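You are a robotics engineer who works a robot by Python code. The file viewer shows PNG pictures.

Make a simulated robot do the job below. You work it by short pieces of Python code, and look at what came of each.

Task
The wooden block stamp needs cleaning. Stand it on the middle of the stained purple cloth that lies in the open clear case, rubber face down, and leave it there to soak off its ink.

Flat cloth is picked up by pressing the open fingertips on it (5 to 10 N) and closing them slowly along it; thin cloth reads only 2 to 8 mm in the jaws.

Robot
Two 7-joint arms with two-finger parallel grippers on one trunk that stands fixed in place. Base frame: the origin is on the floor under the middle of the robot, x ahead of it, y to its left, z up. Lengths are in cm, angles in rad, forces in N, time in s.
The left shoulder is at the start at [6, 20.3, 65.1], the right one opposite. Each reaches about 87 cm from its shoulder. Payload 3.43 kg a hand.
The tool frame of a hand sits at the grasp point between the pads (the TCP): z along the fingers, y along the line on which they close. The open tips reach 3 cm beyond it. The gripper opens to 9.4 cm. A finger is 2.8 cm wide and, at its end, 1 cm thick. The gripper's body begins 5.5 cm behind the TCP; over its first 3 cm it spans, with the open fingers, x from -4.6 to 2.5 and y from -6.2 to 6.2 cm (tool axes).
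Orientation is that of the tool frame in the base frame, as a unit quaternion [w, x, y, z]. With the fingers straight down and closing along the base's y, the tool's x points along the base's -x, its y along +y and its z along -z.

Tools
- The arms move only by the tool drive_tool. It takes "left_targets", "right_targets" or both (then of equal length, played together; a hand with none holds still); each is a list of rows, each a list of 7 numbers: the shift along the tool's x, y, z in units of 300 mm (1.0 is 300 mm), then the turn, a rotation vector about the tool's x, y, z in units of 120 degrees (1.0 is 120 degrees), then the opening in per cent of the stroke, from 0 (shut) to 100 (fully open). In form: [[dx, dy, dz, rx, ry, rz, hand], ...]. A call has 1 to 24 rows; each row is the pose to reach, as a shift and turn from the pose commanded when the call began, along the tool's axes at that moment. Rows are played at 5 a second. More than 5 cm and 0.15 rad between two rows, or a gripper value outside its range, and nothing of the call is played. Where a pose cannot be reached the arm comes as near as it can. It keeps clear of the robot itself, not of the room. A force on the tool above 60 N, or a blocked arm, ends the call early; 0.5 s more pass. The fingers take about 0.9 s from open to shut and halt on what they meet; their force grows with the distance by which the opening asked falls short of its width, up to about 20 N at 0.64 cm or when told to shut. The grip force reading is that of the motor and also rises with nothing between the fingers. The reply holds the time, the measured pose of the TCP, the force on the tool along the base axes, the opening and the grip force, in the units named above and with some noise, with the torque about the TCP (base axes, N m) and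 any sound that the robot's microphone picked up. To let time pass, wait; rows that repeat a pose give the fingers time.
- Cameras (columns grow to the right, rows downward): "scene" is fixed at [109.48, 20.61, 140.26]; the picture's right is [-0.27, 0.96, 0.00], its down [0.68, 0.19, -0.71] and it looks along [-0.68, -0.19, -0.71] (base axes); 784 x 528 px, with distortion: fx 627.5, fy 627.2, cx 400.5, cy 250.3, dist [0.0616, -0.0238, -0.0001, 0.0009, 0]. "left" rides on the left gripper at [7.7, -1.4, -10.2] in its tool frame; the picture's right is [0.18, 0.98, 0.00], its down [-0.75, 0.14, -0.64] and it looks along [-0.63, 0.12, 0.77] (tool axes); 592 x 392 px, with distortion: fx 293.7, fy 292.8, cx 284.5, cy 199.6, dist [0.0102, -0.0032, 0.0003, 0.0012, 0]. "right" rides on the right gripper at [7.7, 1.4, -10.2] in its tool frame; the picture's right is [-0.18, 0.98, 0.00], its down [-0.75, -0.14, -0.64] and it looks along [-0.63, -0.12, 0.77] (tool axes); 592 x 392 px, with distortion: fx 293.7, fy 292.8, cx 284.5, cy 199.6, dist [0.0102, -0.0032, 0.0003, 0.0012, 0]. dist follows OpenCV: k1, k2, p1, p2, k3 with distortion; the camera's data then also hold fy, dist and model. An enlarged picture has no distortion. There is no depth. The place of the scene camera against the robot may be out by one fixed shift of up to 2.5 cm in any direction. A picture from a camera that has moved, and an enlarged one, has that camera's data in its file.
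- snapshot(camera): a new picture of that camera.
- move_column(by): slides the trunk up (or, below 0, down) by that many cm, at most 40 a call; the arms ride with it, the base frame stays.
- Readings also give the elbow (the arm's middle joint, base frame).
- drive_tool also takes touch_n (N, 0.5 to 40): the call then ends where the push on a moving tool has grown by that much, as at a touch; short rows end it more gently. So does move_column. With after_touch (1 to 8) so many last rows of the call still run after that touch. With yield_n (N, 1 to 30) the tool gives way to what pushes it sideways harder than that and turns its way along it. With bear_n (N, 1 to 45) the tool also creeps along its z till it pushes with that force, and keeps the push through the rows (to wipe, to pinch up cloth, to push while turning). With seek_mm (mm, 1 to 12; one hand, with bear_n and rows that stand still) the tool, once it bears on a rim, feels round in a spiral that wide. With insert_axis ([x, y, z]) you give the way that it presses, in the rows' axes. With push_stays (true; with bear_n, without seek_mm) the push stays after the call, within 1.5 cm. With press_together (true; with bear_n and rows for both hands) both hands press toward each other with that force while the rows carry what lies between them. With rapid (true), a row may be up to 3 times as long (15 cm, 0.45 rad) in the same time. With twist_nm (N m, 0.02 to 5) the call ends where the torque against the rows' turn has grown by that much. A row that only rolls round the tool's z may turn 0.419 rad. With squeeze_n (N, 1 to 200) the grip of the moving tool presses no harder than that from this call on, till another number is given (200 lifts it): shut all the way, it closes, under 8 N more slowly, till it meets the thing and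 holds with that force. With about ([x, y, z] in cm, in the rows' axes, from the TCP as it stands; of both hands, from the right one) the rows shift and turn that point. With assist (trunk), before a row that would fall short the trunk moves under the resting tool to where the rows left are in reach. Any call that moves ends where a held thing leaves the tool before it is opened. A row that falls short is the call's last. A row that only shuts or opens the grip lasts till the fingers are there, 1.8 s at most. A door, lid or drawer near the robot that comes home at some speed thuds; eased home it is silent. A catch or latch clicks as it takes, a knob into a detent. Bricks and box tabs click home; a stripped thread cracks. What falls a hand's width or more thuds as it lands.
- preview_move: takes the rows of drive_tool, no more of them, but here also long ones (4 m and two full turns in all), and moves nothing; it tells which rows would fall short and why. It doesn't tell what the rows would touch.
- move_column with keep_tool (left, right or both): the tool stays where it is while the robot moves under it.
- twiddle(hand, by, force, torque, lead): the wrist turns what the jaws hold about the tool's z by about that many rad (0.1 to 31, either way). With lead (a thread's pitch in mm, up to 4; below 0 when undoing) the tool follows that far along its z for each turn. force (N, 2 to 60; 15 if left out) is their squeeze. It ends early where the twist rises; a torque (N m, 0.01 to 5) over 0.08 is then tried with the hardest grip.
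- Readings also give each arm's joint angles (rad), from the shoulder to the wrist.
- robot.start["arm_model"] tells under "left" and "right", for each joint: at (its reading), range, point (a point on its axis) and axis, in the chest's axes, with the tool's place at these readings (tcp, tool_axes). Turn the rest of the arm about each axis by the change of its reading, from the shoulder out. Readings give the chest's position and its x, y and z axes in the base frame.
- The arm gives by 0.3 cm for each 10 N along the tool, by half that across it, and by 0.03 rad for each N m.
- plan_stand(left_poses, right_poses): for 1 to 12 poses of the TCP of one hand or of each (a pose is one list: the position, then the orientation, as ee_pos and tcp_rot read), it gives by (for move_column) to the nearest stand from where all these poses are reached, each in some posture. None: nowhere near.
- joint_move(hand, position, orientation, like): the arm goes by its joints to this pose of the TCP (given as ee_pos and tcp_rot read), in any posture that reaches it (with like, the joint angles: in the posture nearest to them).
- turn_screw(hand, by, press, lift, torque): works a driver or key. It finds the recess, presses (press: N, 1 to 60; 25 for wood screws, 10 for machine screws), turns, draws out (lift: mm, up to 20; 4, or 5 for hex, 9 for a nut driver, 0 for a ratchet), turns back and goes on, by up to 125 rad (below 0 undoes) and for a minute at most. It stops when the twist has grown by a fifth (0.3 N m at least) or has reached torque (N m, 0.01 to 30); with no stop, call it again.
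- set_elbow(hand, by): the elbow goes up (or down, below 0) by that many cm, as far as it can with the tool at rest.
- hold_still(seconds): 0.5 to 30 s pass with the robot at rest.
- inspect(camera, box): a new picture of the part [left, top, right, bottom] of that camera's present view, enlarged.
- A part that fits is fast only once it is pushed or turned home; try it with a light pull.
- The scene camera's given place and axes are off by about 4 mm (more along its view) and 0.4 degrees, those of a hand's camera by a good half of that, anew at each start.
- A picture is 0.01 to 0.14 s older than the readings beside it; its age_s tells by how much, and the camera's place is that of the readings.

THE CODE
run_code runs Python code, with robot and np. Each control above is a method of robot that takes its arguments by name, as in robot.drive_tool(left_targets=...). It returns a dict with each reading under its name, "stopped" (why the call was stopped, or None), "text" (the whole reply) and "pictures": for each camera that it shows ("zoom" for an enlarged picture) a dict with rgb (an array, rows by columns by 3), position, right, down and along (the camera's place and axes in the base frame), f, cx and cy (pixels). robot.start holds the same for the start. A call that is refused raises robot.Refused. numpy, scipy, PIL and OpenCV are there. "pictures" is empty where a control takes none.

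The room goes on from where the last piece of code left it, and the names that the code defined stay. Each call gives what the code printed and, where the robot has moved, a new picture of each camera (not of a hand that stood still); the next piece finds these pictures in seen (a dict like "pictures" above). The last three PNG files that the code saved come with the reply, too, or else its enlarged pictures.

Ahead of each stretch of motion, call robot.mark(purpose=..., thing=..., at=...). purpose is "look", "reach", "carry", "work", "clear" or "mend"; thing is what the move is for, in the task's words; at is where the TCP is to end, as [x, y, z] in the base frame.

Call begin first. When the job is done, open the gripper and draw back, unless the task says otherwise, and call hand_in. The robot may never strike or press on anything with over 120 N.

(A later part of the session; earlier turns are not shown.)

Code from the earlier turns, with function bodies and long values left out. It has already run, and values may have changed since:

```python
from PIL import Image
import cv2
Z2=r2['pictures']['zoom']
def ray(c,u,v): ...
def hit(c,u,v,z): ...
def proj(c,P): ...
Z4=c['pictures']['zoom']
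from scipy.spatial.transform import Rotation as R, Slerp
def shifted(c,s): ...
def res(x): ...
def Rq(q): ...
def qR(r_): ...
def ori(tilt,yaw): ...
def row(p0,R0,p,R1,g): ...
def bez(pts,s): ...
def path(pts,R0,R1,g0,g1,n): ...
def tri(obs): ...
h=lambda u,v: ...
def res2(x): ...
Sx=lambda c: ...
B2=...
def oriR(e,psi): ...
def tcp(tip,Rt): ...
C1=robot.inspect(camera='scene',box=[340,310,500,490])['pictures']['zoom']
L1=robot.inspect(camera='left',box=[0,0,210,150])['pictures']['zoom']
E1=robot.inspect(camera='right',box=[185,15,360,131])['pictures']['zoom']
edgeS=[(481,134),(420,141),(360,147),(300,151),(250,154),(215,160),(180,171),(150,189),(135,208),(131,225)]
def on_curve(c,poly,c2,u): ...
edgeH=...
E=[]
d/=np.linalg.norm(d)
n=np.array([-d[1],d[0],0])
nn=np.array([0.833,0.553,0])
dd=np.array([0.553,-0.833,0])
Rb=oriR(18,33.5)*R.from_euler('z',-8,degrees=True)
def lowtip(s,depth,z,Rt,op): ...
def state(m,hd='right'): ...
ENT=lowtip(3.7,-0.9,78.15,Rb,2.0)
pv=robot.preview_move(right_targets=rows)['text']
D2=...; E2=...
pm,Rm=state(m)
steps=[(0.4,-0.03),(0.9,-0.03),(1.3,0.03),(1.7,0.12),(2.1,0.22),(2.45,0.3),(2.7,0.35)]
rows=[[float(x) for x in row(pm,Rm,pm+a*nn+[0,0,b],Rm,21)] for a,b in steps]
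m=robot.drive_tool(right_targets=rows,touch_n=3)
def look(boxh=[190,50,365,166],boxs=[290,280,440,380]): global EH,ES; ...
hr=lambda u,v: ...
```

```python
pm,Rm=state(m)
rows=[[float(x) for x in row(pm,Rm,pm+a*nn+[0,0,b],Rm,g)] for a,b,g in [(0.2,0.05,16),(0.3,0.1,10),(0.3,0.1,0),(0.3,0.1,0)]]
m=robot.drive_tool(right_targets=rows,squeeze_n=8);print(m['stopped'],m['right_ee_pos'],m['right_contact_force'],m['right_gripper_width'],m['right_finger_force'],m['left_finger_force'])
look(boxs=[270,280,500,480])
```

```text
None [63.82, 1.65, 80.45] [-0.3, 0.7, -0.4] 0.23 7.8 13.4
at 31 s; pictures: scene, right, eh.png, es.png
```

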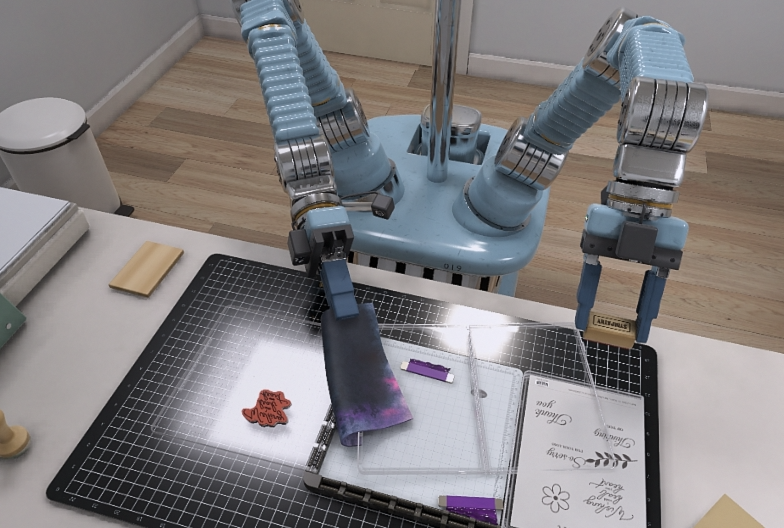

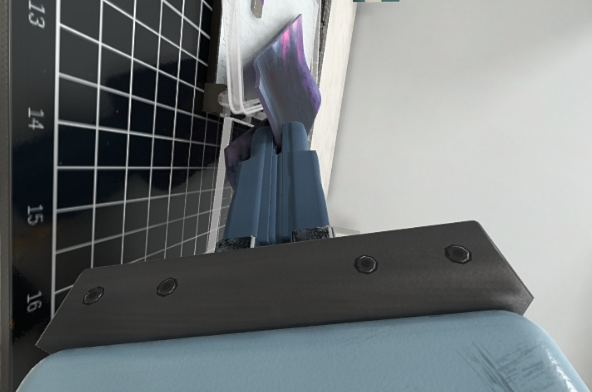

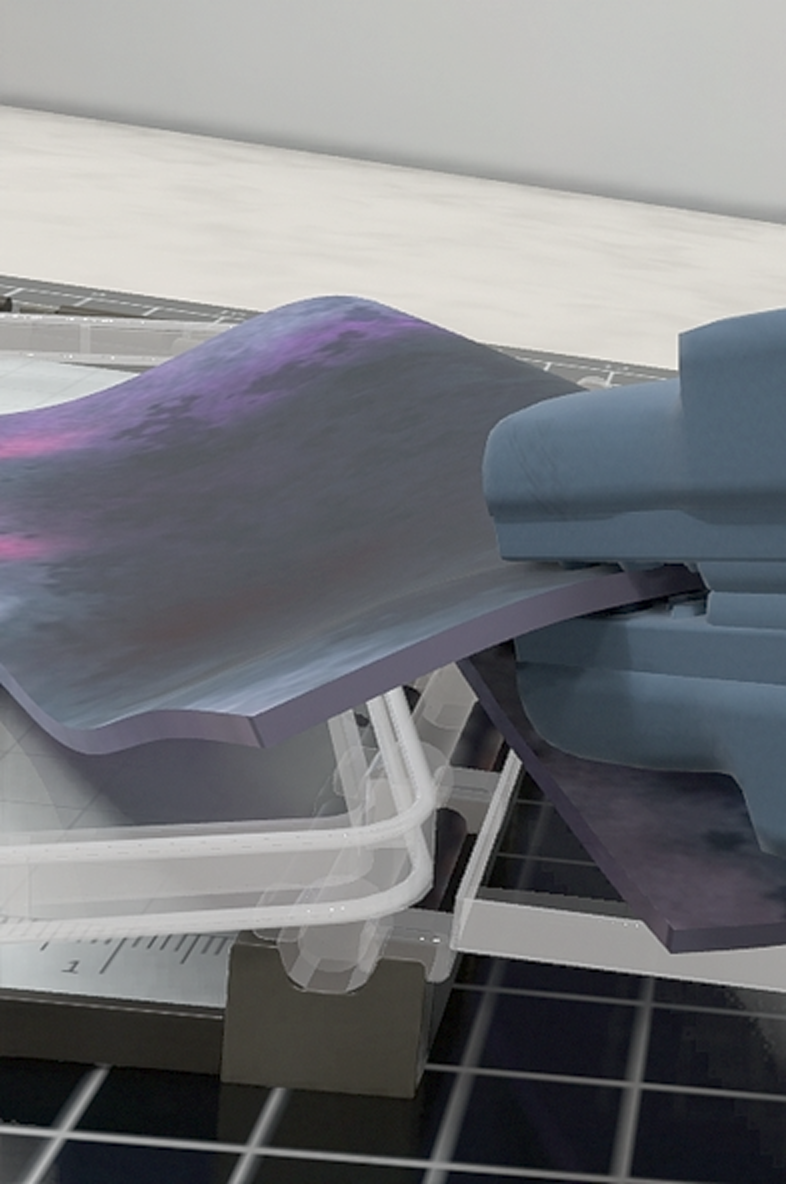

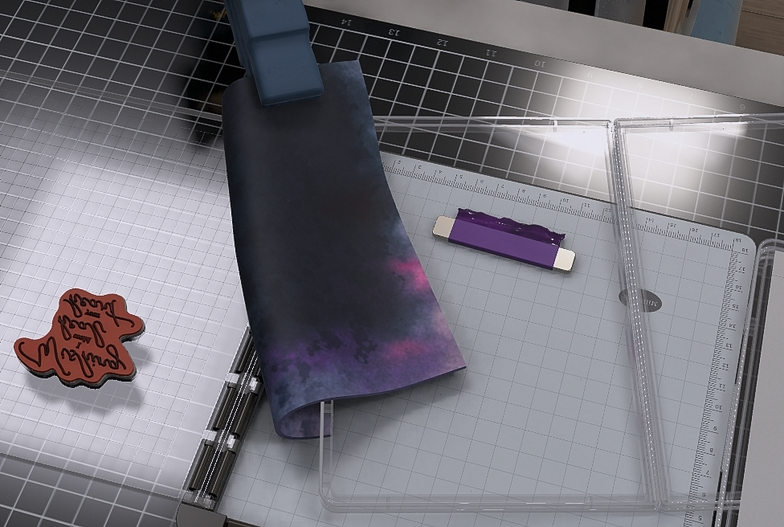

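```python
def goR(tips,Rt,n,g0=0,g1=0,**kw):
    global m
    pm,Rm=state(m)
    rows=path([pm]+[tcp(t,Rt) for t in tips],Rm,Rt,g0,g1,n)
    pv=robot.preview_move(right_targets=rows)['text']
    if 'every row' not in pv: print(pv);return False
    robot.mark(purpose='mend',thing='purple cloth',at=tcp(tips[-1],Rt).tolist())
    m=robot.drive_tool(right_targets=rows,**kw)
    pm,Rm=state(m)
    print(m['stopped'],'tip',pm+Rm.apply([0,0,3]),m['right_contact_force'],m['right_gripper_width'],m['right_joint angles'],m['left_ee_pos'])
    return not m['stopped']
goR([[66.5,3.2,85],[69.5,4.8,90]],oriR(18,28),14,touch_n=4)
look([130,0,430,200],[250,215,520,480])
```

```text
None tip [69.6   4.91 90.13] [-0.4, 0.4, -0.4] 0.23 [-0.653, 0.468, -0.206, 1.332, -0.208, 0.255, 1.555] [62.1, 32.93, 86.95]
at 37 s; pictures: scene, right, eh.png, es.png
```

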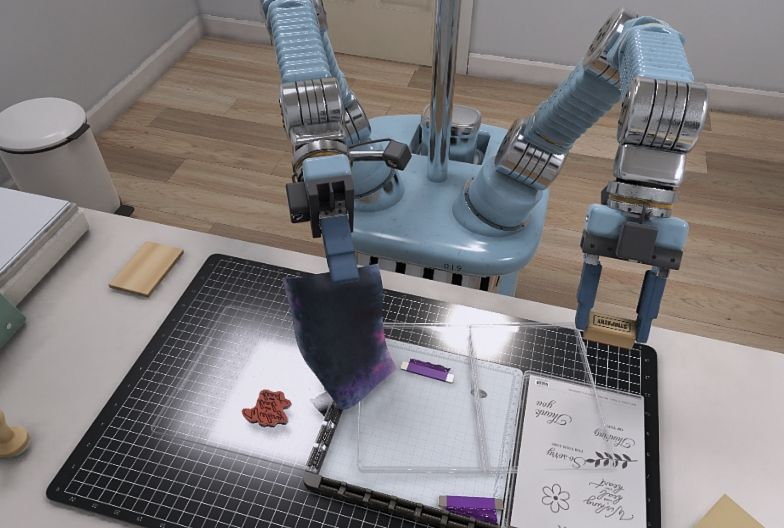

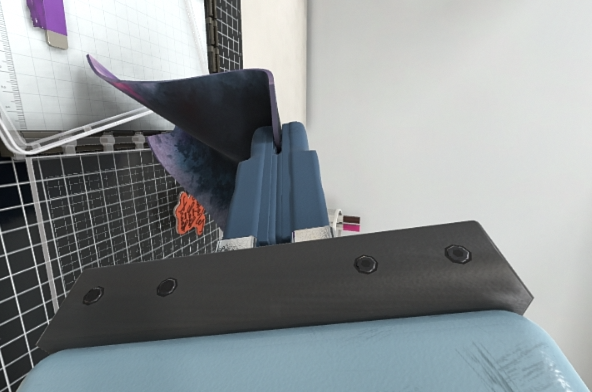

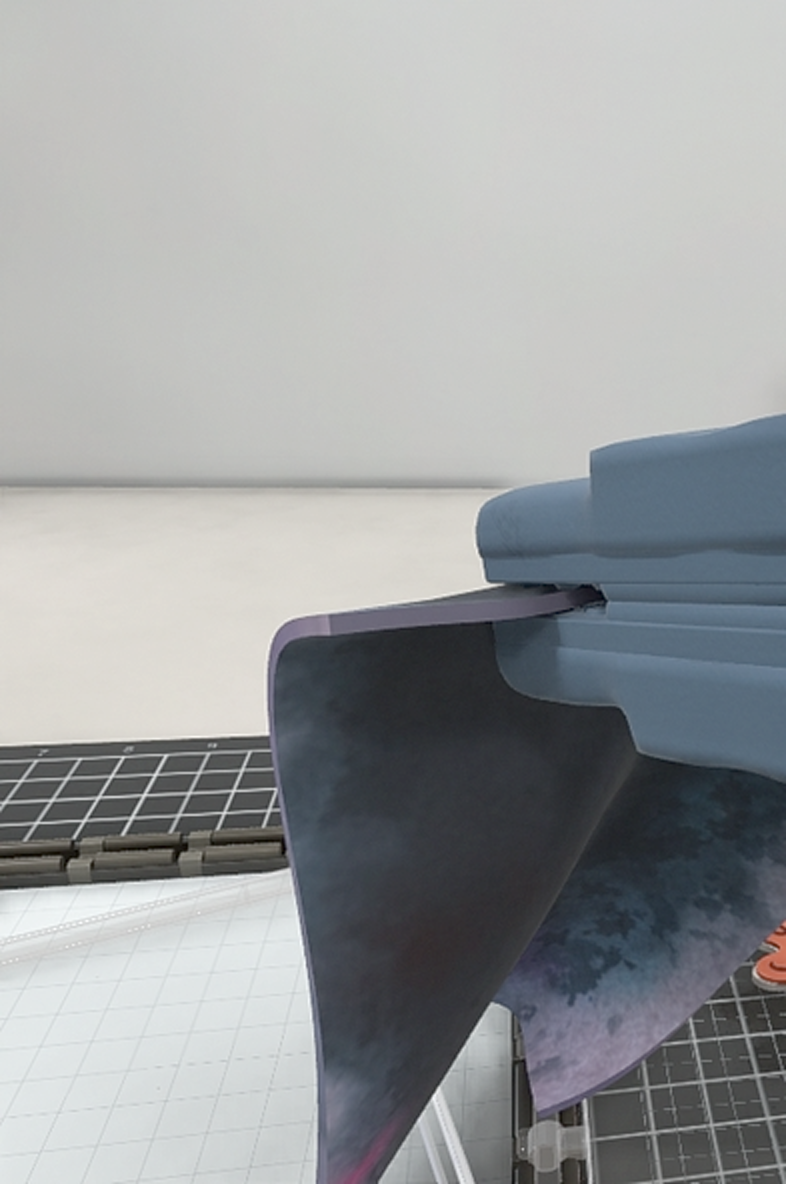

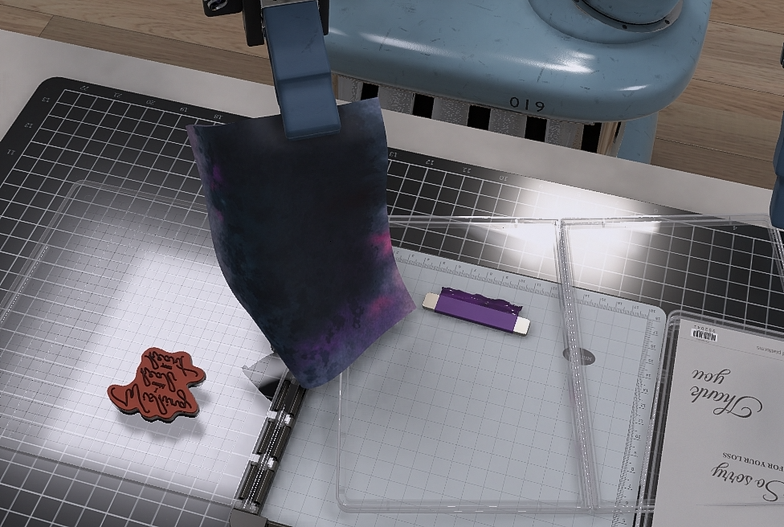

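```python
CORN=np.array([hit(Sx(Z4),*p,77.1) for p in [(232,68),(516,68),(559,427),(229,430)]]);O=CORN.mean(0)*[1,1,0]
a_=np.radians(17.2);ex=np.array([np.cos(a_),np.sin(a_),0]);ey=np.array([-np.sin(a_),np.cos(a_),0])
cs=lambda x,y,z:O+x*ex+y*ey+[0,0,z]
ics=lambda P:np.array([(P-O)@ex,(P-O)@ey,P[2]])
print([ics(p) for p in CORN])
print('rim',[ics(hit(Sx(Z4),*u,77.6)) for u in [(222,47),(530,47),(580,469),(214,469)]])
goR([[69.5,4.8,95],[72,12,94],cs(7.5,2.3,93.6)],oriR(-4,19),20)
look([100,0,400,200],[300,220,570,500])
```

```text
[array([-8.19, -5.94, 77.1 ]), array([-7.86,  5.92, 77.1 ]), array([ 8.13,  5.9 , 77.1 ]), array([ 7.92, -5.88, 77.1 ])]
rim [array([-8.92, -6.35, 77.6 ]), array([-8.56,  6.54, 77.6 ]), array([ 9.96,  6.38, 77.6 ]), array([ 9.6 , -6.36, 77.6 ])]
None tip [78.17 17.88 93.47] [-0.4, -0.3, -0.1] 0.23 [-0.946, 1.127, -0.981, 0.721, 0.07, 0.045, 2.023] [62.1, 32.94, 86.95]
at 43 s; pictures: scene, right, eh.png, es.png
```

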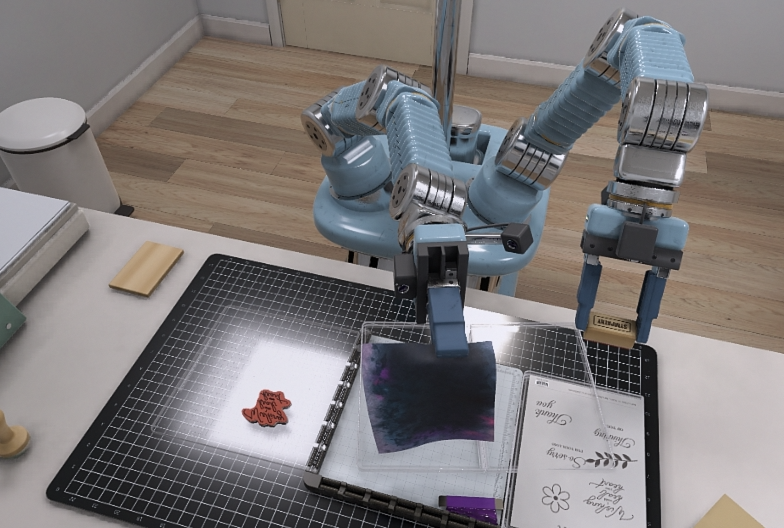

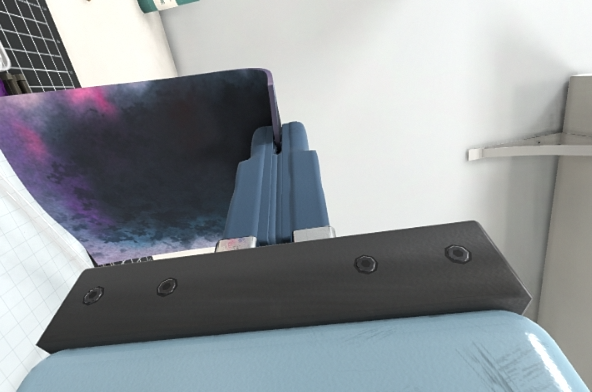

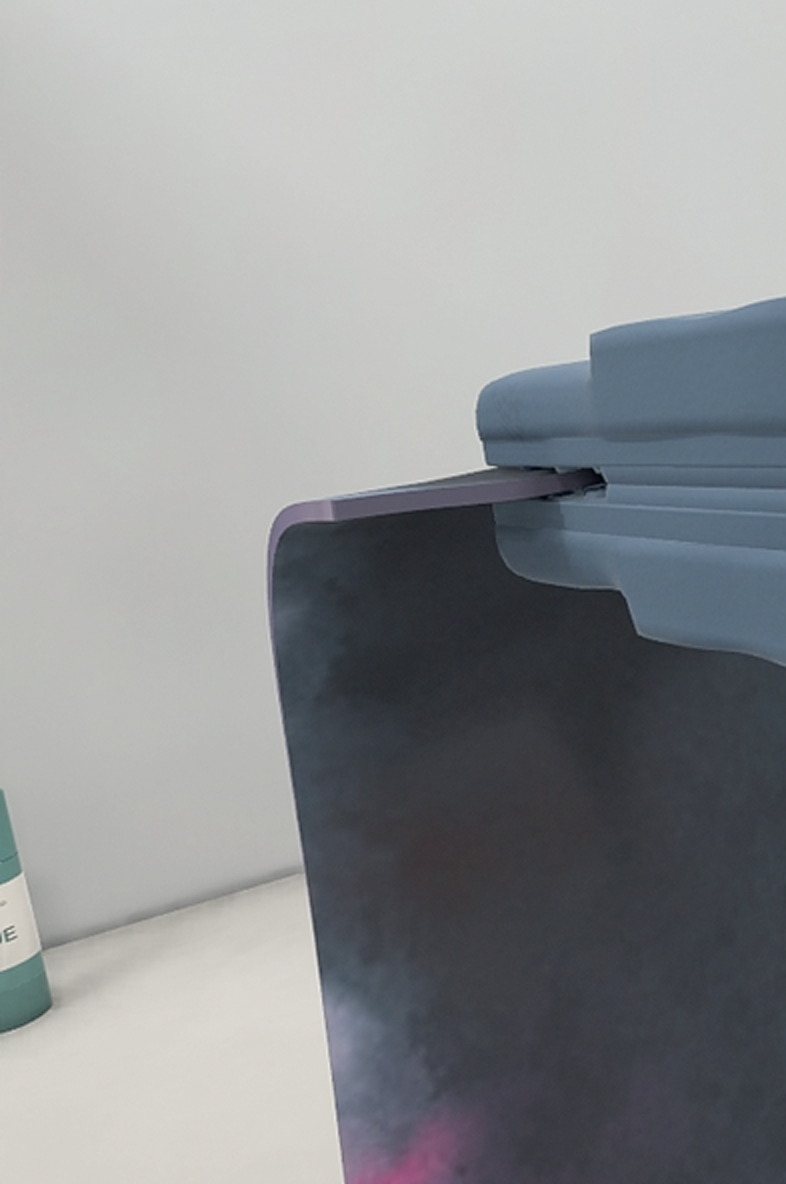

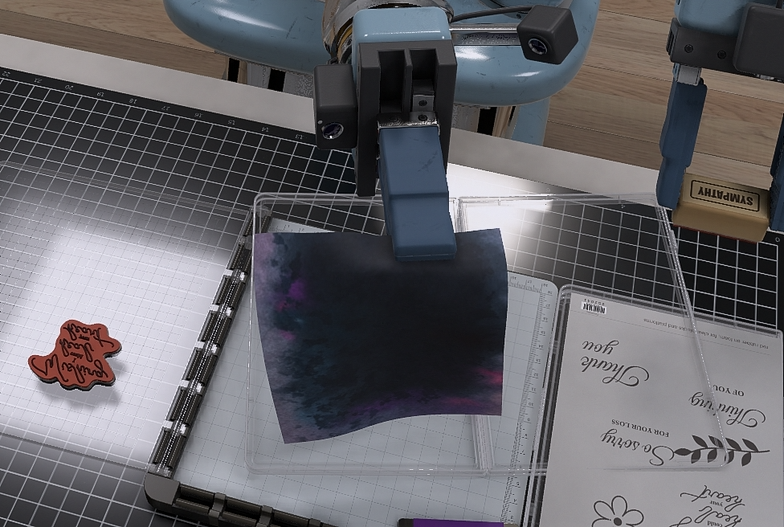

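```python
Lf=robot.snapshot(camera='left')['pictures']['left']
L2=robot.inspect(camera='left',box=[0,40,210,180])['pictures']['zoom']
R2=robot.inspect(camera='right',box=[0,90,300,290])['pictures']['zoom']
Image.fromarray(Lf['rgb']).save('lf.png');Image.fromarray(L2['rgb']).save('l2.png');Image.fromarray(R2['rgb']).save('r2.png')
for z in (78,79,80): print(ics(hit(Sx(ES),283,443,z)),ics(hit(Sx(ES),501,414,z)))
print(ics(hit(Sx(ES),253,234,92.7)),ics(hit(Sx(ES),500,228,93.5)))
```

```text
[ 8.22 -4.55 78.  ] [ 6.83  7.64 78.  ]
[ 8.72 -4.52 79.  ] [ 7.36  7.47 79.  ]
[ 9.23 -4.5  80.  ] [ 7.89  7.29 80.  ]
[ 4.92 -5.6  92.7 ] [ 5.5   6.16 93.5 ]
at 44 s; pictures: lf.png, l2.png, r2.png
```

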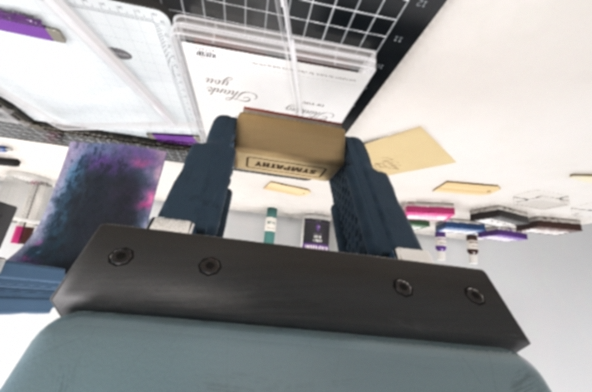

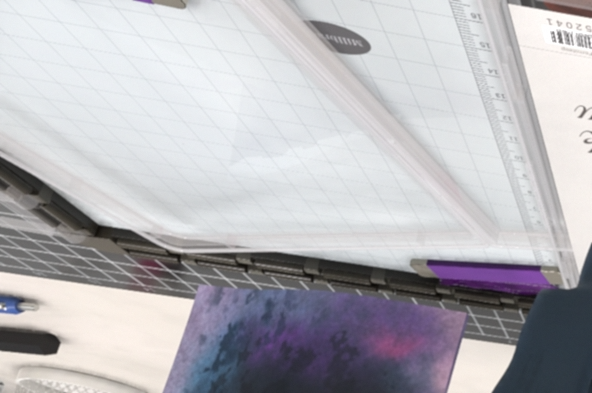

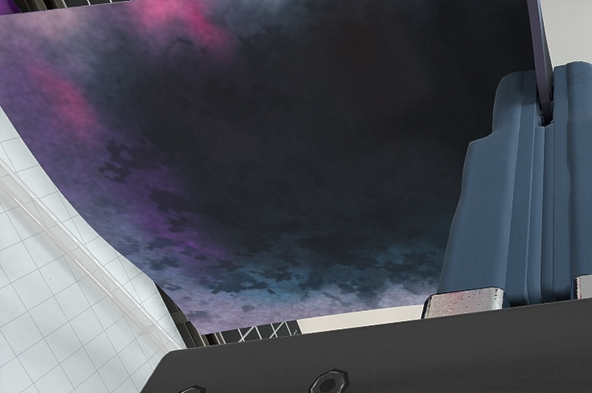

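```python
for ob in ([(Sx(ES),(283,443)),(L2,(200,286)),(R2,(202,334))],[(Sx(ES),(501,414)),(L2,(465,313))]):
    X,e=tri(ob);print(ics(X),e)
for u in [(330,430),(380,419),(440,414)]:
    X,e=on_curve(L2,[(200,286),(270,289),(340,293),(400,302),(465,313)],Sx(ES),u);print(ics(X),e)
print(ics(state(m)[0]+state(m)[1].apply([0,0,3])),m['right_elbow'])
```

```text
[ 8.85 -4.42 79.03] [0.14, 0.17, 0.05]
[ 8.06  7.35 80.2 ] [0.11, 0.11]
[ 8.26 -1.95 79.38] [0.02, 0.02]
[ 7.82  0.77 79.64] [0.02, 0.02]
[ 7.75  4.03 79.88] [0.02, 0.02]
[ 7.43  2.24 93.47] [27.01, -1.92, 85.45]
at 44 s; pictures: none, as the robot has not moved
```

```python
roll=lambda a:R.from_euler('z',a,degrees=True)
goR([cs(7.6,1.3,93.2),cs(7.6,1.3,91.6)],oriR(-3,17.5)*roll(-4),7)
def look2():
    global ES,L2,R2
    ES=robot.inspect(camera='scene',box=[320,300,530,490])['pictures']['zoom']
    L2=robot.inspect(camera='left',box=[0,30,210,170])['pictures']['zoom']
look2()
```

```text
None tip [78.67 17.02 91.6 ] [0.5, 0.0, -0.6] 0.23 [-0.96, 1.134, -1.007, 0.785, 0.051, 0.012, 1.993] [62.11, 32.94, 86.94]
at 45 s; pictures: scene, right, 087_zoom.png, 088_zoom.png
```

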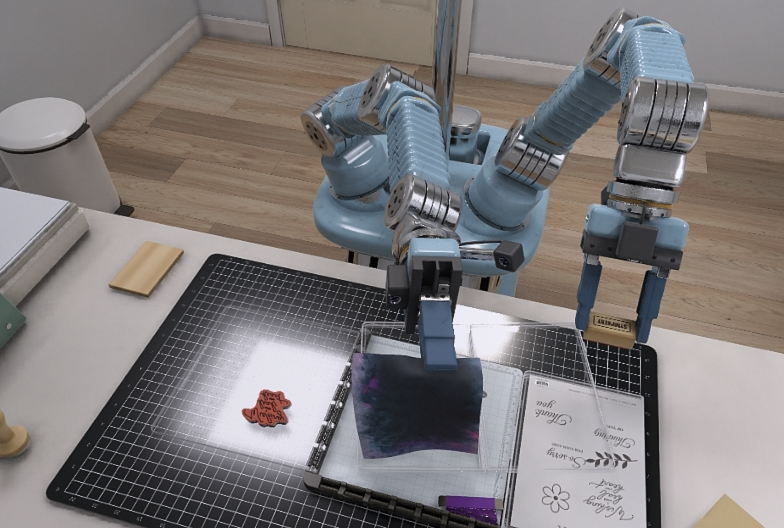

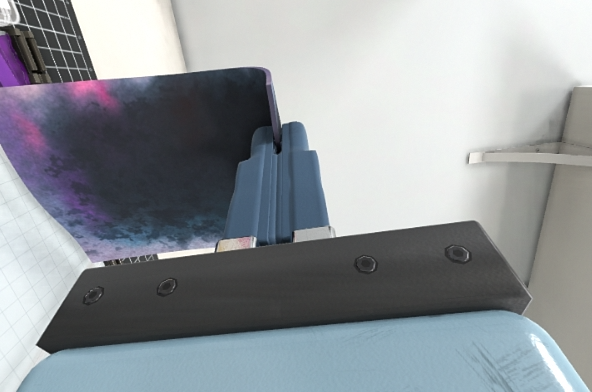

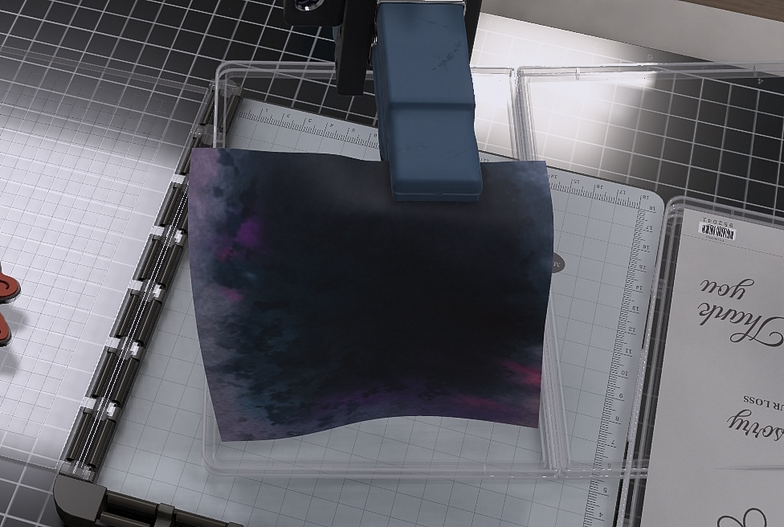

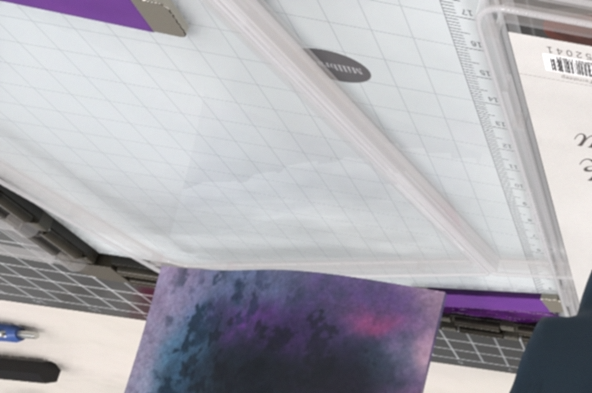

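```python
for ob in ([(Sx(ES),(221,441)),(L2,(163,267))],[(Sx(ES),(538,428)),(L2,(443,293))]):
    X,e=tri(ob);print(ics(X),e)
from scipy.interpolate import PchipInterpolator
def wayR(wps,n,g=0,**kw):
    """wps: (x',y',z,e,yaw,roll) of the fingertips; the first is the present pose"""
    global m
    pm,Rm=state(m);W=np.array(wps,float);W[0,:3]=ics(pm+Rm.apply([0,0,3]))
    L=np.r_[0,np.cumsum(np.linalg.norm(np.diff(W[:,:3],axis=0),axis=1))];f=PchipInterpolator(L/L[-1],W)
    rows=[]
    for i in range(1,n+1):
        t=i/n;w=f(t*t*(3-2*t));Rt=oriR(w[3],w[4])*roll(w[5]);P=tcp(cs(*w[:3]),Rt)
        rows.append([float(x) for x in row(pm,Rm,P,Rt,g)])
    pv=robot.preview_move(right_targets=rows)['text']
    if 'every row' not in pv: print(pv);return
    robot.mark(purpose='mend',thing='purple cloth',at=P.tolist())
    m=robot.drive_tool(right_targets=rows,**kw);pm,Rm=state(m)
    print(m['stopped'],'tip',ics(pm+Rm.apply([0,0,3])),m['right_contact_force'],m['right_gripper_width'],m['right_elbow'])
wayR([(7.6,1.3,91.6,-3,17.5,-4),(7.4,1.3,90.7,-2,17.5,-4),(6.3,1.4,89.8,0,17.5,-3),(4.8,1.6,88.6,3,17.5,-2),(2.0,2.0,86.3,9,17.2,0)],16)
look2()
```

```text
[ 8.33 -5.94 77.4 ] [0.05, 0.05]
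[ 8.52  5.85 78.17] [0.03, 0.03]
None tip [ 1.91  2.11 86.44] [-0.3, 0.0, -0.1] 0.23 [20.87, -2.33, 90.5]
at 49 s; pictures: scene, right, 092_zoom.png, 093_zoom.png
```

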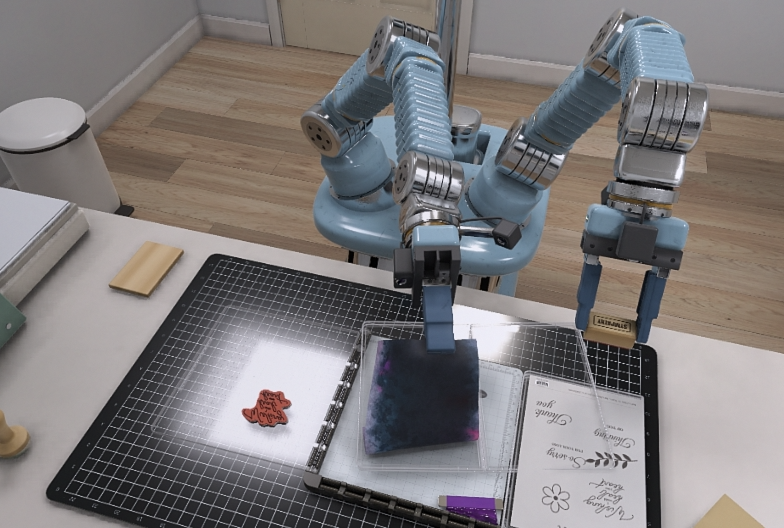

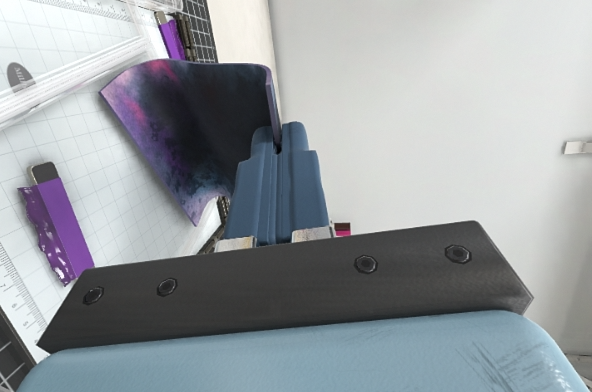

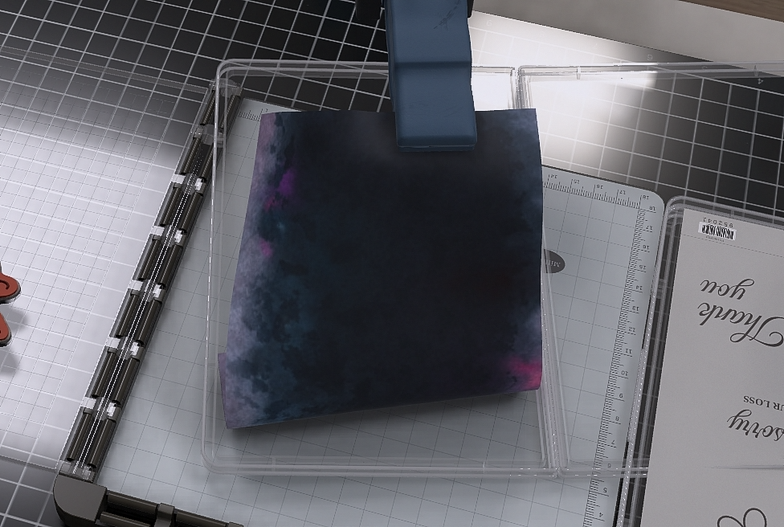

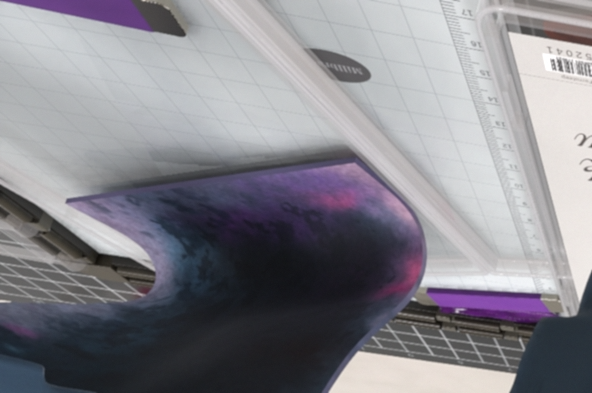

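```python
RR=seen['right']
print('B',ics(tri([(RR,(100,92)),(L2,(356,160))])[0]))
print('C',[ (ics(X),e) for X,e in [tri([(RR,(195,225)),(L2,(67,201)),(Sx(ES),(218,353))])]])
polyL=[(356,160),(390,187),(415,218),(426,250),(420,290),(395,322),(360,355),(328,392)]
for u in [(115,78),(135,66),(155,59),(175,60),(200,62)]:
    X,e=on_curve(L2,polyL,RR,u);print(u,ics(X),e)
def on_y(c,u,y):
    p,d=ray(c,*u);return ics(p+d*(y-(p-O)@ey)/(d@ey))
print([on_y(L2,u,5.9) for u in polyL])
print([on_y(L2,u,-5.8) for u in [(67,201),(105,220),(140,245),(155,272),(145,295),(100,302),(50,302),(0,303)]])
```

```text
B [ 3.54  5.66 76.45]
C [(array([ 4.61, -6.04, 77.09]), [0.09, 0.07, 0.15])]
(115, 78) [ 5.27  5.87 76.46] [0.01, 0.01]
(135, 66) [ 6.54  6.07 77.14] [0.01, 0.01]
(155, 59) [ 6.84  6.21 78.48] [0.01, 0.01]
(175, 60) [ 6.58  6.04 79.9 ] [0.01, 0.01]
(200, 62) [ 5.26  6.01 82.04] [0.01, 0.01]
[array([ 3.23,  5.9 , 76.61]), array([ 4.81,  5.9 , 76.43]), array([ 6.23,  5.9 , 76.63]), array([ 7.12,  5.9 , 77.29]), array([ 7.31,  5.9 , 78.71]), array([ 6.51,  5.9 , 80.3 ]), array([ 5.39,  5.9 , 81.98]), array([ 4.53,  5.9 , 83.54])]
[array([ 4.5 , -5.8 , 77.13]), array([ 5.8 , -5.8 , 77.01]), array([ 7.21, -5.8 , 77.14]), array([ 8.05, -5.8 , 77.77]), array([ 7.97, -5.8 , 78.77]), array([ 6.57, -5.8 , 79.8 ]), array([ 5.09, -5.8 , 80.58]), array([ 3.78, -5.8 , 81.31])]
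at 49 s; pictures: none, as the robot has not moved
```

```python
from scipy.optimize import minimize
class Sheet:
    def __init__(s,Lb,mu,k0=0.25,L=14.3,N=28,floor=76.85):
        s.B=Lb**3;s.mu=mu;s.N=N;s.h=L/N;s.th=np.full(N,-np.pi/2);s.k=np.ones(N);s.k[0]=k0;s.fl=floor;s.Nf=np.zeros(N);s.x=None
    def pos(s,th,t): return t[0]+s.h*np.cumsum(np.cos(th)),t[1]+s.h*np.cumsum(np.sin(th))
    def step(s,t):
        K=400.;eps=0.01
        if s.x is None: s.x=s.pos(s.th,t)[0]
        for it in range(3):
            def f(th):
                x,z=s.pos(th,t);d=np.diff(np.r_[-np.radians(t[2]),th]);M=s.B*s.k*d/s.h
                pen=np.maximum(s.fl-z,0);dx=x-s.x;q=np.sqrt(dx*dx+eps*eps)
                En=.5*(M*d).sum()+s.h*(z-80).sum()+.5*K*(pen**2).sum()+s.mu*(s.Nf*q).sum()
                gx=s.mu*s.Nf*dx/q;gz=s.h-K*pen
                cx=np.cumsum(gx[::-1])[::-1];cz=np.cumsum(gz[::-1])[::-1]
                return En,M-np.r_[M[1:],0]+s.h*(-np.sin(th)*cx+np.cos(th)*cz)
            s.th=minimize(f,s.th,jac=True,method='L-BFGS-B',options=dict(maxiter=200)).x
            x,z=s.pos(s.th,t);s.Nf=np.maximum(K*np.maximum(s.fl-z,0),0.3*(z<s.fl+0.06)*(np.arange(s.N)==s.N-1))
        s.x,s.z=x,z
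    def run(s,W,ds=0.12):
        for a,b in zip(W,W[1:]):
            a,b=np.array(a,float),np.array(b,float);n=max(2,int(np.linalg.norm((b-a)*[1,1,.05])/ds))
            for u in np.linspace(0,1,n): s.step(a+(b-a)*u)
        return s
    def desc(s): i=np.argmax(s.x);return 'end(%.1f,%.1f) ang %.0f belly(%.1f,%.1f)'%(s.x[-1],s.z[-1],np.degrees(s.th[-1]),s.x[i],s.z[i])
W0=[(7.6,91.6,-3),(7.4,90.7,-2),(6.3,89.8,0),(4.8,88.6,3),(1.9,86.4,9)]
import time;t0=time.time()
for Lb in (1.8,2.5,3.2):
    for mu in (0.2,0.5,1.0):
        s=Sheet(Lb,mu);s.step(W0[0]);a=s.desc();print(Lb,mu,a,'|',s.run(W0).desc())
print(time.time()-t0)
L3=robot.inspect(camera='left',box=[10,60,170,166])['pictures']['zoom']
R3=robot.inspect(camera='right',box=[50,40,290,240])['pictures']['zoom']
```

```text
1.8 0.2 end(7.9,77.3) ang -90 belly(7.9,78.9) | end(8.8,76.8) ang -0 belly(8.8,76.8)
1.8 0.5 end(7.9,77.3) ang -90 belly(7.9,78.9) | end(8.0,76.8) ang -0 belly(8.0,76.8)
1.8 1.0 end(7.9,77.3) ang -90 belly(7.9,78.9) | end(7.6,76.8) ang -178 belly(9.2,77.8)
2.5 0.2 end(8.3,77.4) ang -90 belly(8.3,77.9) | end(-2.1,76.8) ang -180 belly(3.6,80.1)
2.5 0.5 end(8.3,77.4) ang -90 belly(8.3,77.9) | end(7.9,76.8) ang -166 belly(9.8,78.8)
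2.5 1.0 end(8.3,77.4) ang -90 belly(8.3,77.9) | end(8.0,76.8) ang -163 belly(9.9,78.4)
3.2 0.2 end(8.8,77.5) ang -90 belly(8.8,77.5) | end(8.3,76.8) ang -141 belly(10.0,79.3)
3.2 0.5 end(8.8,77.5) ang -90 belly(8.8,77.5) | end(8.6,76.8) ang -138 belly(10.1,79.4)
3.2 1.0 end(8.8,77.5) ang -90 belly(8.8,77.5) | end(8.6,76.8) ang -137 belly(10.2,79.4)
1.9325499534606934
at 49 s; pictures: 095_zoom.png, 096_zoom.png
```

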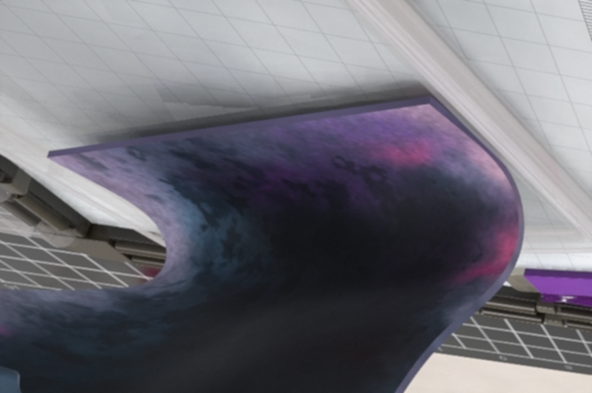

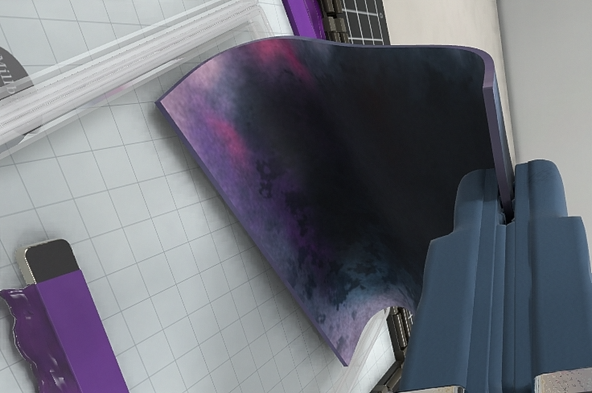

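```python
W1=[(10.4,91.2,-4),(8.0,91.0,0),(5.5,90.4,5),(3.0,89.3,10),(0.5,87.4,16),(-2,84.8,21),(-4,81.9,25),(-5.3,78.9,25)]
for dzz in (0,-0.4,-0.8):
  for Lb in (1.8,2.2,2.6):
    for mu in (0.4,1.0):
        W=[(a,b+dzz,c) for a,b,c in W1]
        s=Sheet(Lb,mu);s.step((W[0][0],93,-4));s.run([(W[0][0],93,-4)]+W[:4]);a=s.desc();print(dzz,Lb,mu,a,'|',s.run(W[3:]).desc())
for ob in ([(Sx(C1),(587,469)),(L1,(487,333))],[(Sx(C1),(216,467)),(L1,(195,342))],[(Sx(C1),(566,246)),(L1,(334,140))]):
    X,e=tri(ob);print(ics(X),e)
pm,Rm=state(m)
seq=[((4,2,90),oriR(4,17.5)*roll(-3)),((7,2.1,93),oriR(-4,17.5)*roll(-8)),((10.5,2.1,92.5),oriR(-6,17.5)*roll(-10)),((10.5,2.1,90.4),oriR(-4,17.5)*roll(-10)),((8,2.1,90.3),oriR(0,17.5)*roll(-10)),((3,2.1,89),oriR(10,17.5)*roll(-6))]
print(robot.preview_move(right_targets=[row(pm,Rm,tcp(cs(*t),q),q,0) for t,q in seq])['text'])
```

```text
0 1.8 0.4 end(7.7,76.8) ang -16 belly(7.7,76.8) | end(7.0,76.8) ang -0 belly(7.0,76.8)
0 1.8 1.0 end(8.3,76.8) ang -21 belly(8.3,76.8) | end(7.5,76.8) ang -0 belly(7.5,76.8)
0 2.2 0.4 end(8.2,76.8) ang -24 belly(8.2,76.8) | end(8.1,76.8) ang 0 belly(8.1,76.8)
0 2.2 1.0 end(8.7,76.8) ang -28 belly(8.7,76.8) | end(7.8,76.8) ang 0 belly(7.8,76.8)
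0 2.6 0.4 end(8.7,76.8) ang -30 belly(8.7,76.8) | end(8.3,76.8) ang -0 belly(8.3,76.8)
0 2.6 1.0 end(9.0,76.8) ang -34 belly(9.0,76.8) | end(8.2,76.8) ang 0 belly(8.2,76.8)
-0.4 1.8 0.4 end(8.1,76.8) ang -8 belly(8.1,76.8) | end(7.9,76.8) ang -0 belly(7.9,76.8)
-0.4 1.8 1.0 end(8.8,76.8) ang -14 belly(8.8,76.8) | end(8.0,76.8) ang 0 belly(8.0,76.8)
-0.4 2.2 0.4 end(8.7,76.8) ang -16 belly(8.7,76.8) | end(8.4,76.8) ang 0 belly(8.4,76.8)
-0.4 2.2 1.0 end(9.2,76.8) ang -22 belly(9.2,76.8) | end(8.2,76.8) ang 0 belly(8.2,76.8)
-0.4 2.6 0.4 end(9.2,76.8) ang -23 belly(9.2,76.8) | end(8.6,76.8) ang 0 belly(8.6,76.8)
-0.4 2.6 1.0 end(9.6,76.8) ang -28 belly(9.6,76.8) | end(8.5,76.8) ang -0 belly(8.5,76.8)
-0.8 1.8 0.4 end(8.4,76.8) ang -1 belly(8.4,76.8) | end(8.6,76.8) ang -0 belly(8.6,76.8)
-0.8 1.8 1.0 end(9.2,76.8) ang -8 belly(9.2,76.8) | end(8.4,76.8) ang -0 belly(8.4,76.8)
-0.8 2.2 0.4 end(9.0,76.8) ang -10 belly(9.0,76.8) | end(8.7,76.8) ang -0 belly(8.7,76.8)
-0.8 2.2 1.0 end(9.6,76.8) ang -16 belly(9.6,76.8) | end(8.6,76.8) ang -0 belly(8.6,76.8)
-0.8 2.6 0.4 end(9.6,76.8) ang -17 belly(9.6,76.8) | end(8.8,76.8) ang 0 belly(8.8,76.8)
-0.8 2.6 1.0 end(10.0,76.8) ang -22 belly(10.0,76.8) | end(8.8,76.8) ang 0 belly(8.8,76.8)
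[ 9.63  6.94 76.67] [0.2, 0.2]
[ 9.53 -6.2  77.38] [0.14, 0.14]
[ 0.14  7.27 76.02] [0.11, 0.11]
every row is in reach
at 49 s; pictures: scene
```

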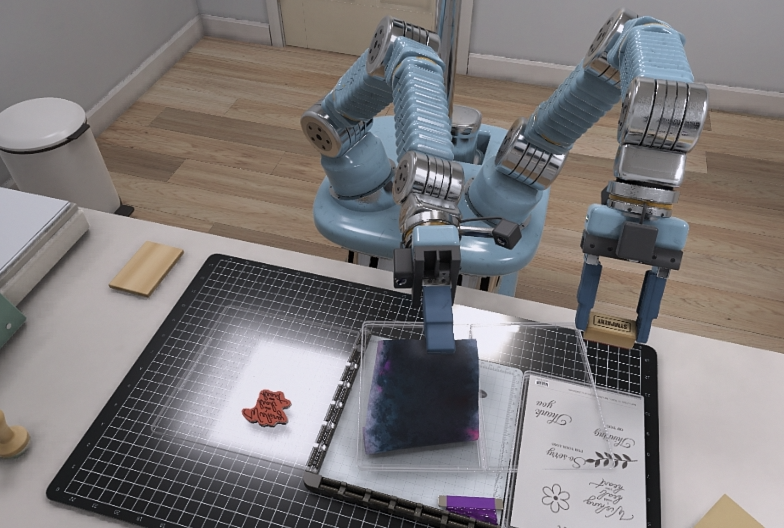

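```python
wayR([(2,2,86.4,9,17.2,0),(4,2.1,90.3,4,17.5,-4),(7,2.1,92.8,-3,17.5,-8),(9.8,2.1,92.6,-5,17.5,-10),(10.5,2.1,91.8,-5,17.5,-10),(10.5,2.1,90.5,-4,17.5,-10)],20)
def look2():
    global ES,L2,R2
    ES=robot.inspect(camera='scene',box=[320,300,530,505])['pictures']['zoom']
    L2=robot.inspect(camera='left',box=[0,30,210,170])['pictures']['zoom']
look2()
```

```text
None tip [10.78  2.01 90.33] [-0.3, 0.2, -0.3] 0.23 [31.51, -2.6, 79.87]
at 54 s; pictures: scene, right, 101_zoom.png, 102_zoom.png
```

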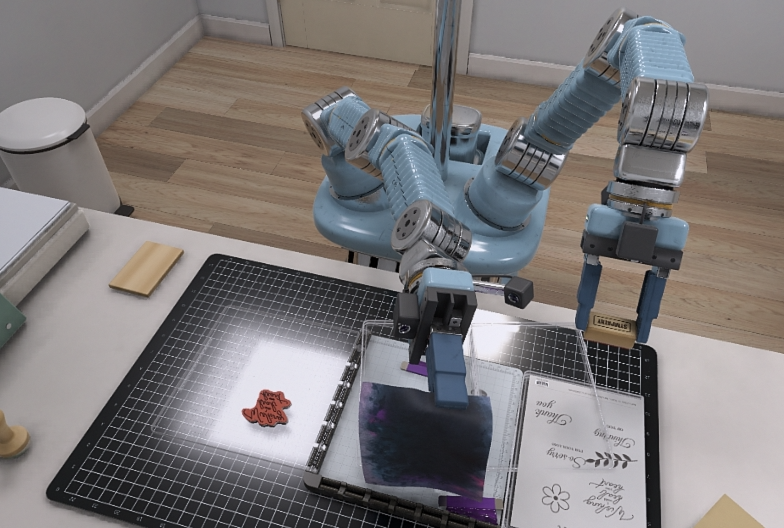

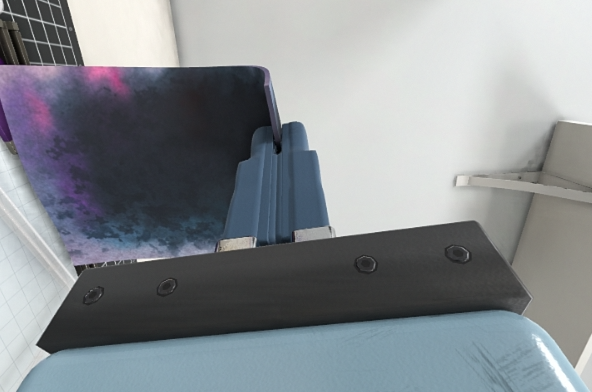

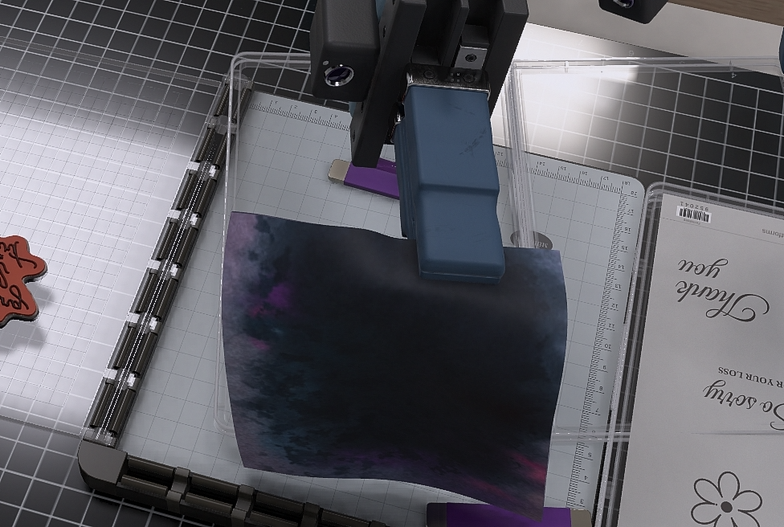

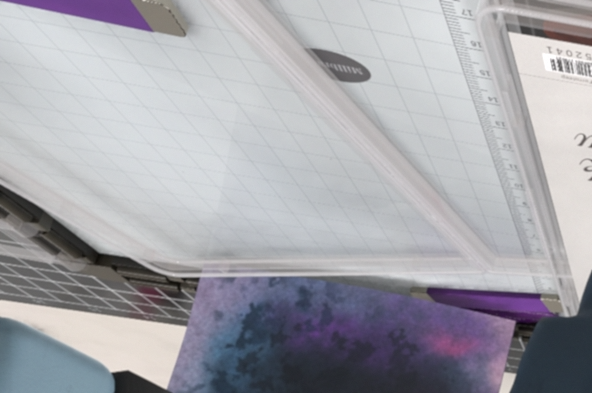

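```python
for ob in ([(Sx(ES),(244,467)),(L2,(203,268))],[(Sx(ES),(544,520)),(L2,(515,321))]):
    X,e=tri(ob);print(ics(X),e)
C2=robot.inspect(camera='scene',box=[340,310,500,490])['pictures']['zoom']
Image.fromarray(np.vstack([C1['rgb'],C2['rgb']])).save('cmp.png')
C3=robot.inspect(camera='scene',box=[300,300,660,528])['pictures']['zoom']
Image.fromarray(np.vstack([Z2['rgb'],C3['rgb']])).save('cmp2.png')
```

```text
[10.08 -5.75 76.45] [0.26, 0.26]
[13.    6.08 77.02] [0.03, 0.03]
at 55 s; pictures: cmp.png, cmp2.png
```

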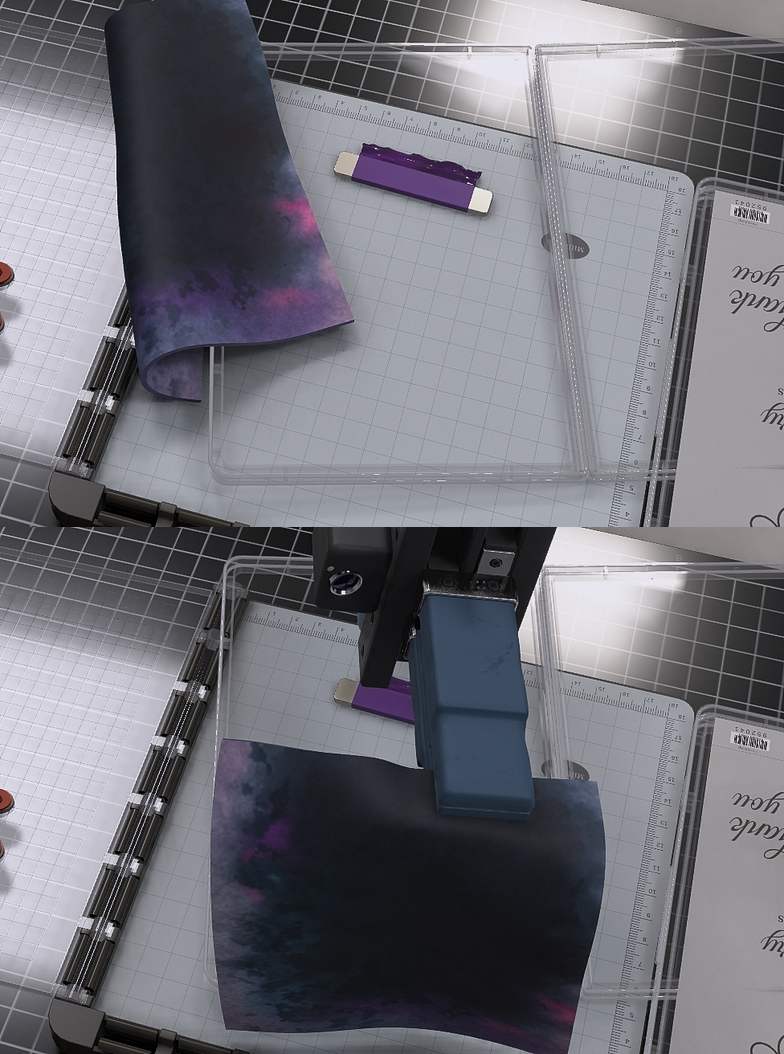

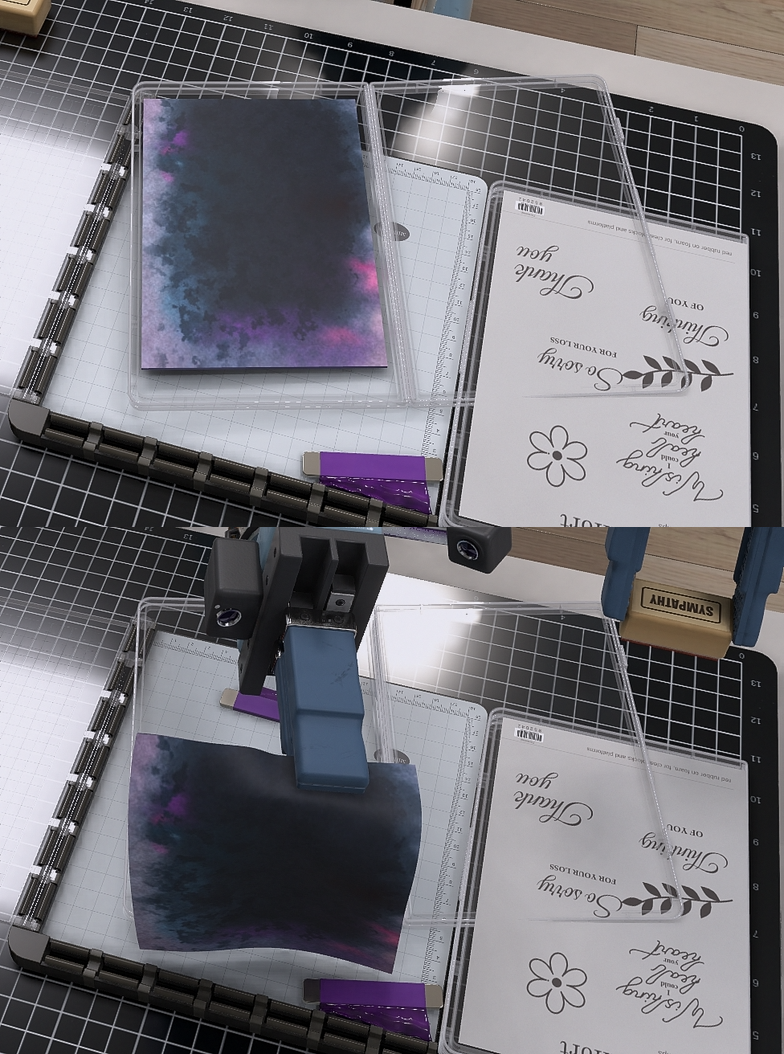

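```python
for a,b,z in [((220,47),(228,31),77.5),((534,46),(541,40),77.1),((587,469),(585,460),77.1),((214,467),(209,448),77.5)]:
    print(ics(hit(Sx(C1),*a,z)),ics(hit(Sx(C2),*b,z)))
wayR([(10.5,2.1,90.4,-4,17.5,-10),(8.5,2.1,90.55,0,17,-10),(5.5,2.1,89.9,5,16.5,-8),(2.8,2.2,88.6,10,16,-6)],14)
look2()
```

```text
[-9.   -6.44 77.5 ] [-9.84 -6.11 77.5 ]
[-8.99  6.79 77.1 ] [-9.3   7.12 77.1 ]
[ 9.73  6.7  77.1 ] [ 9.4   6.68 77.1 ]
[ 9.48 -6.36 77.5 ] [ 8.77 -6.55 77.5 ]
None tip [ 2.59  2.03 88.76] [1.1, -0.4, -1.0] 0.23 [22.21, -2.96, 90.21]
at 58 s; pictures: scene, right, 108_zoom.png, 109_zoom.png
```

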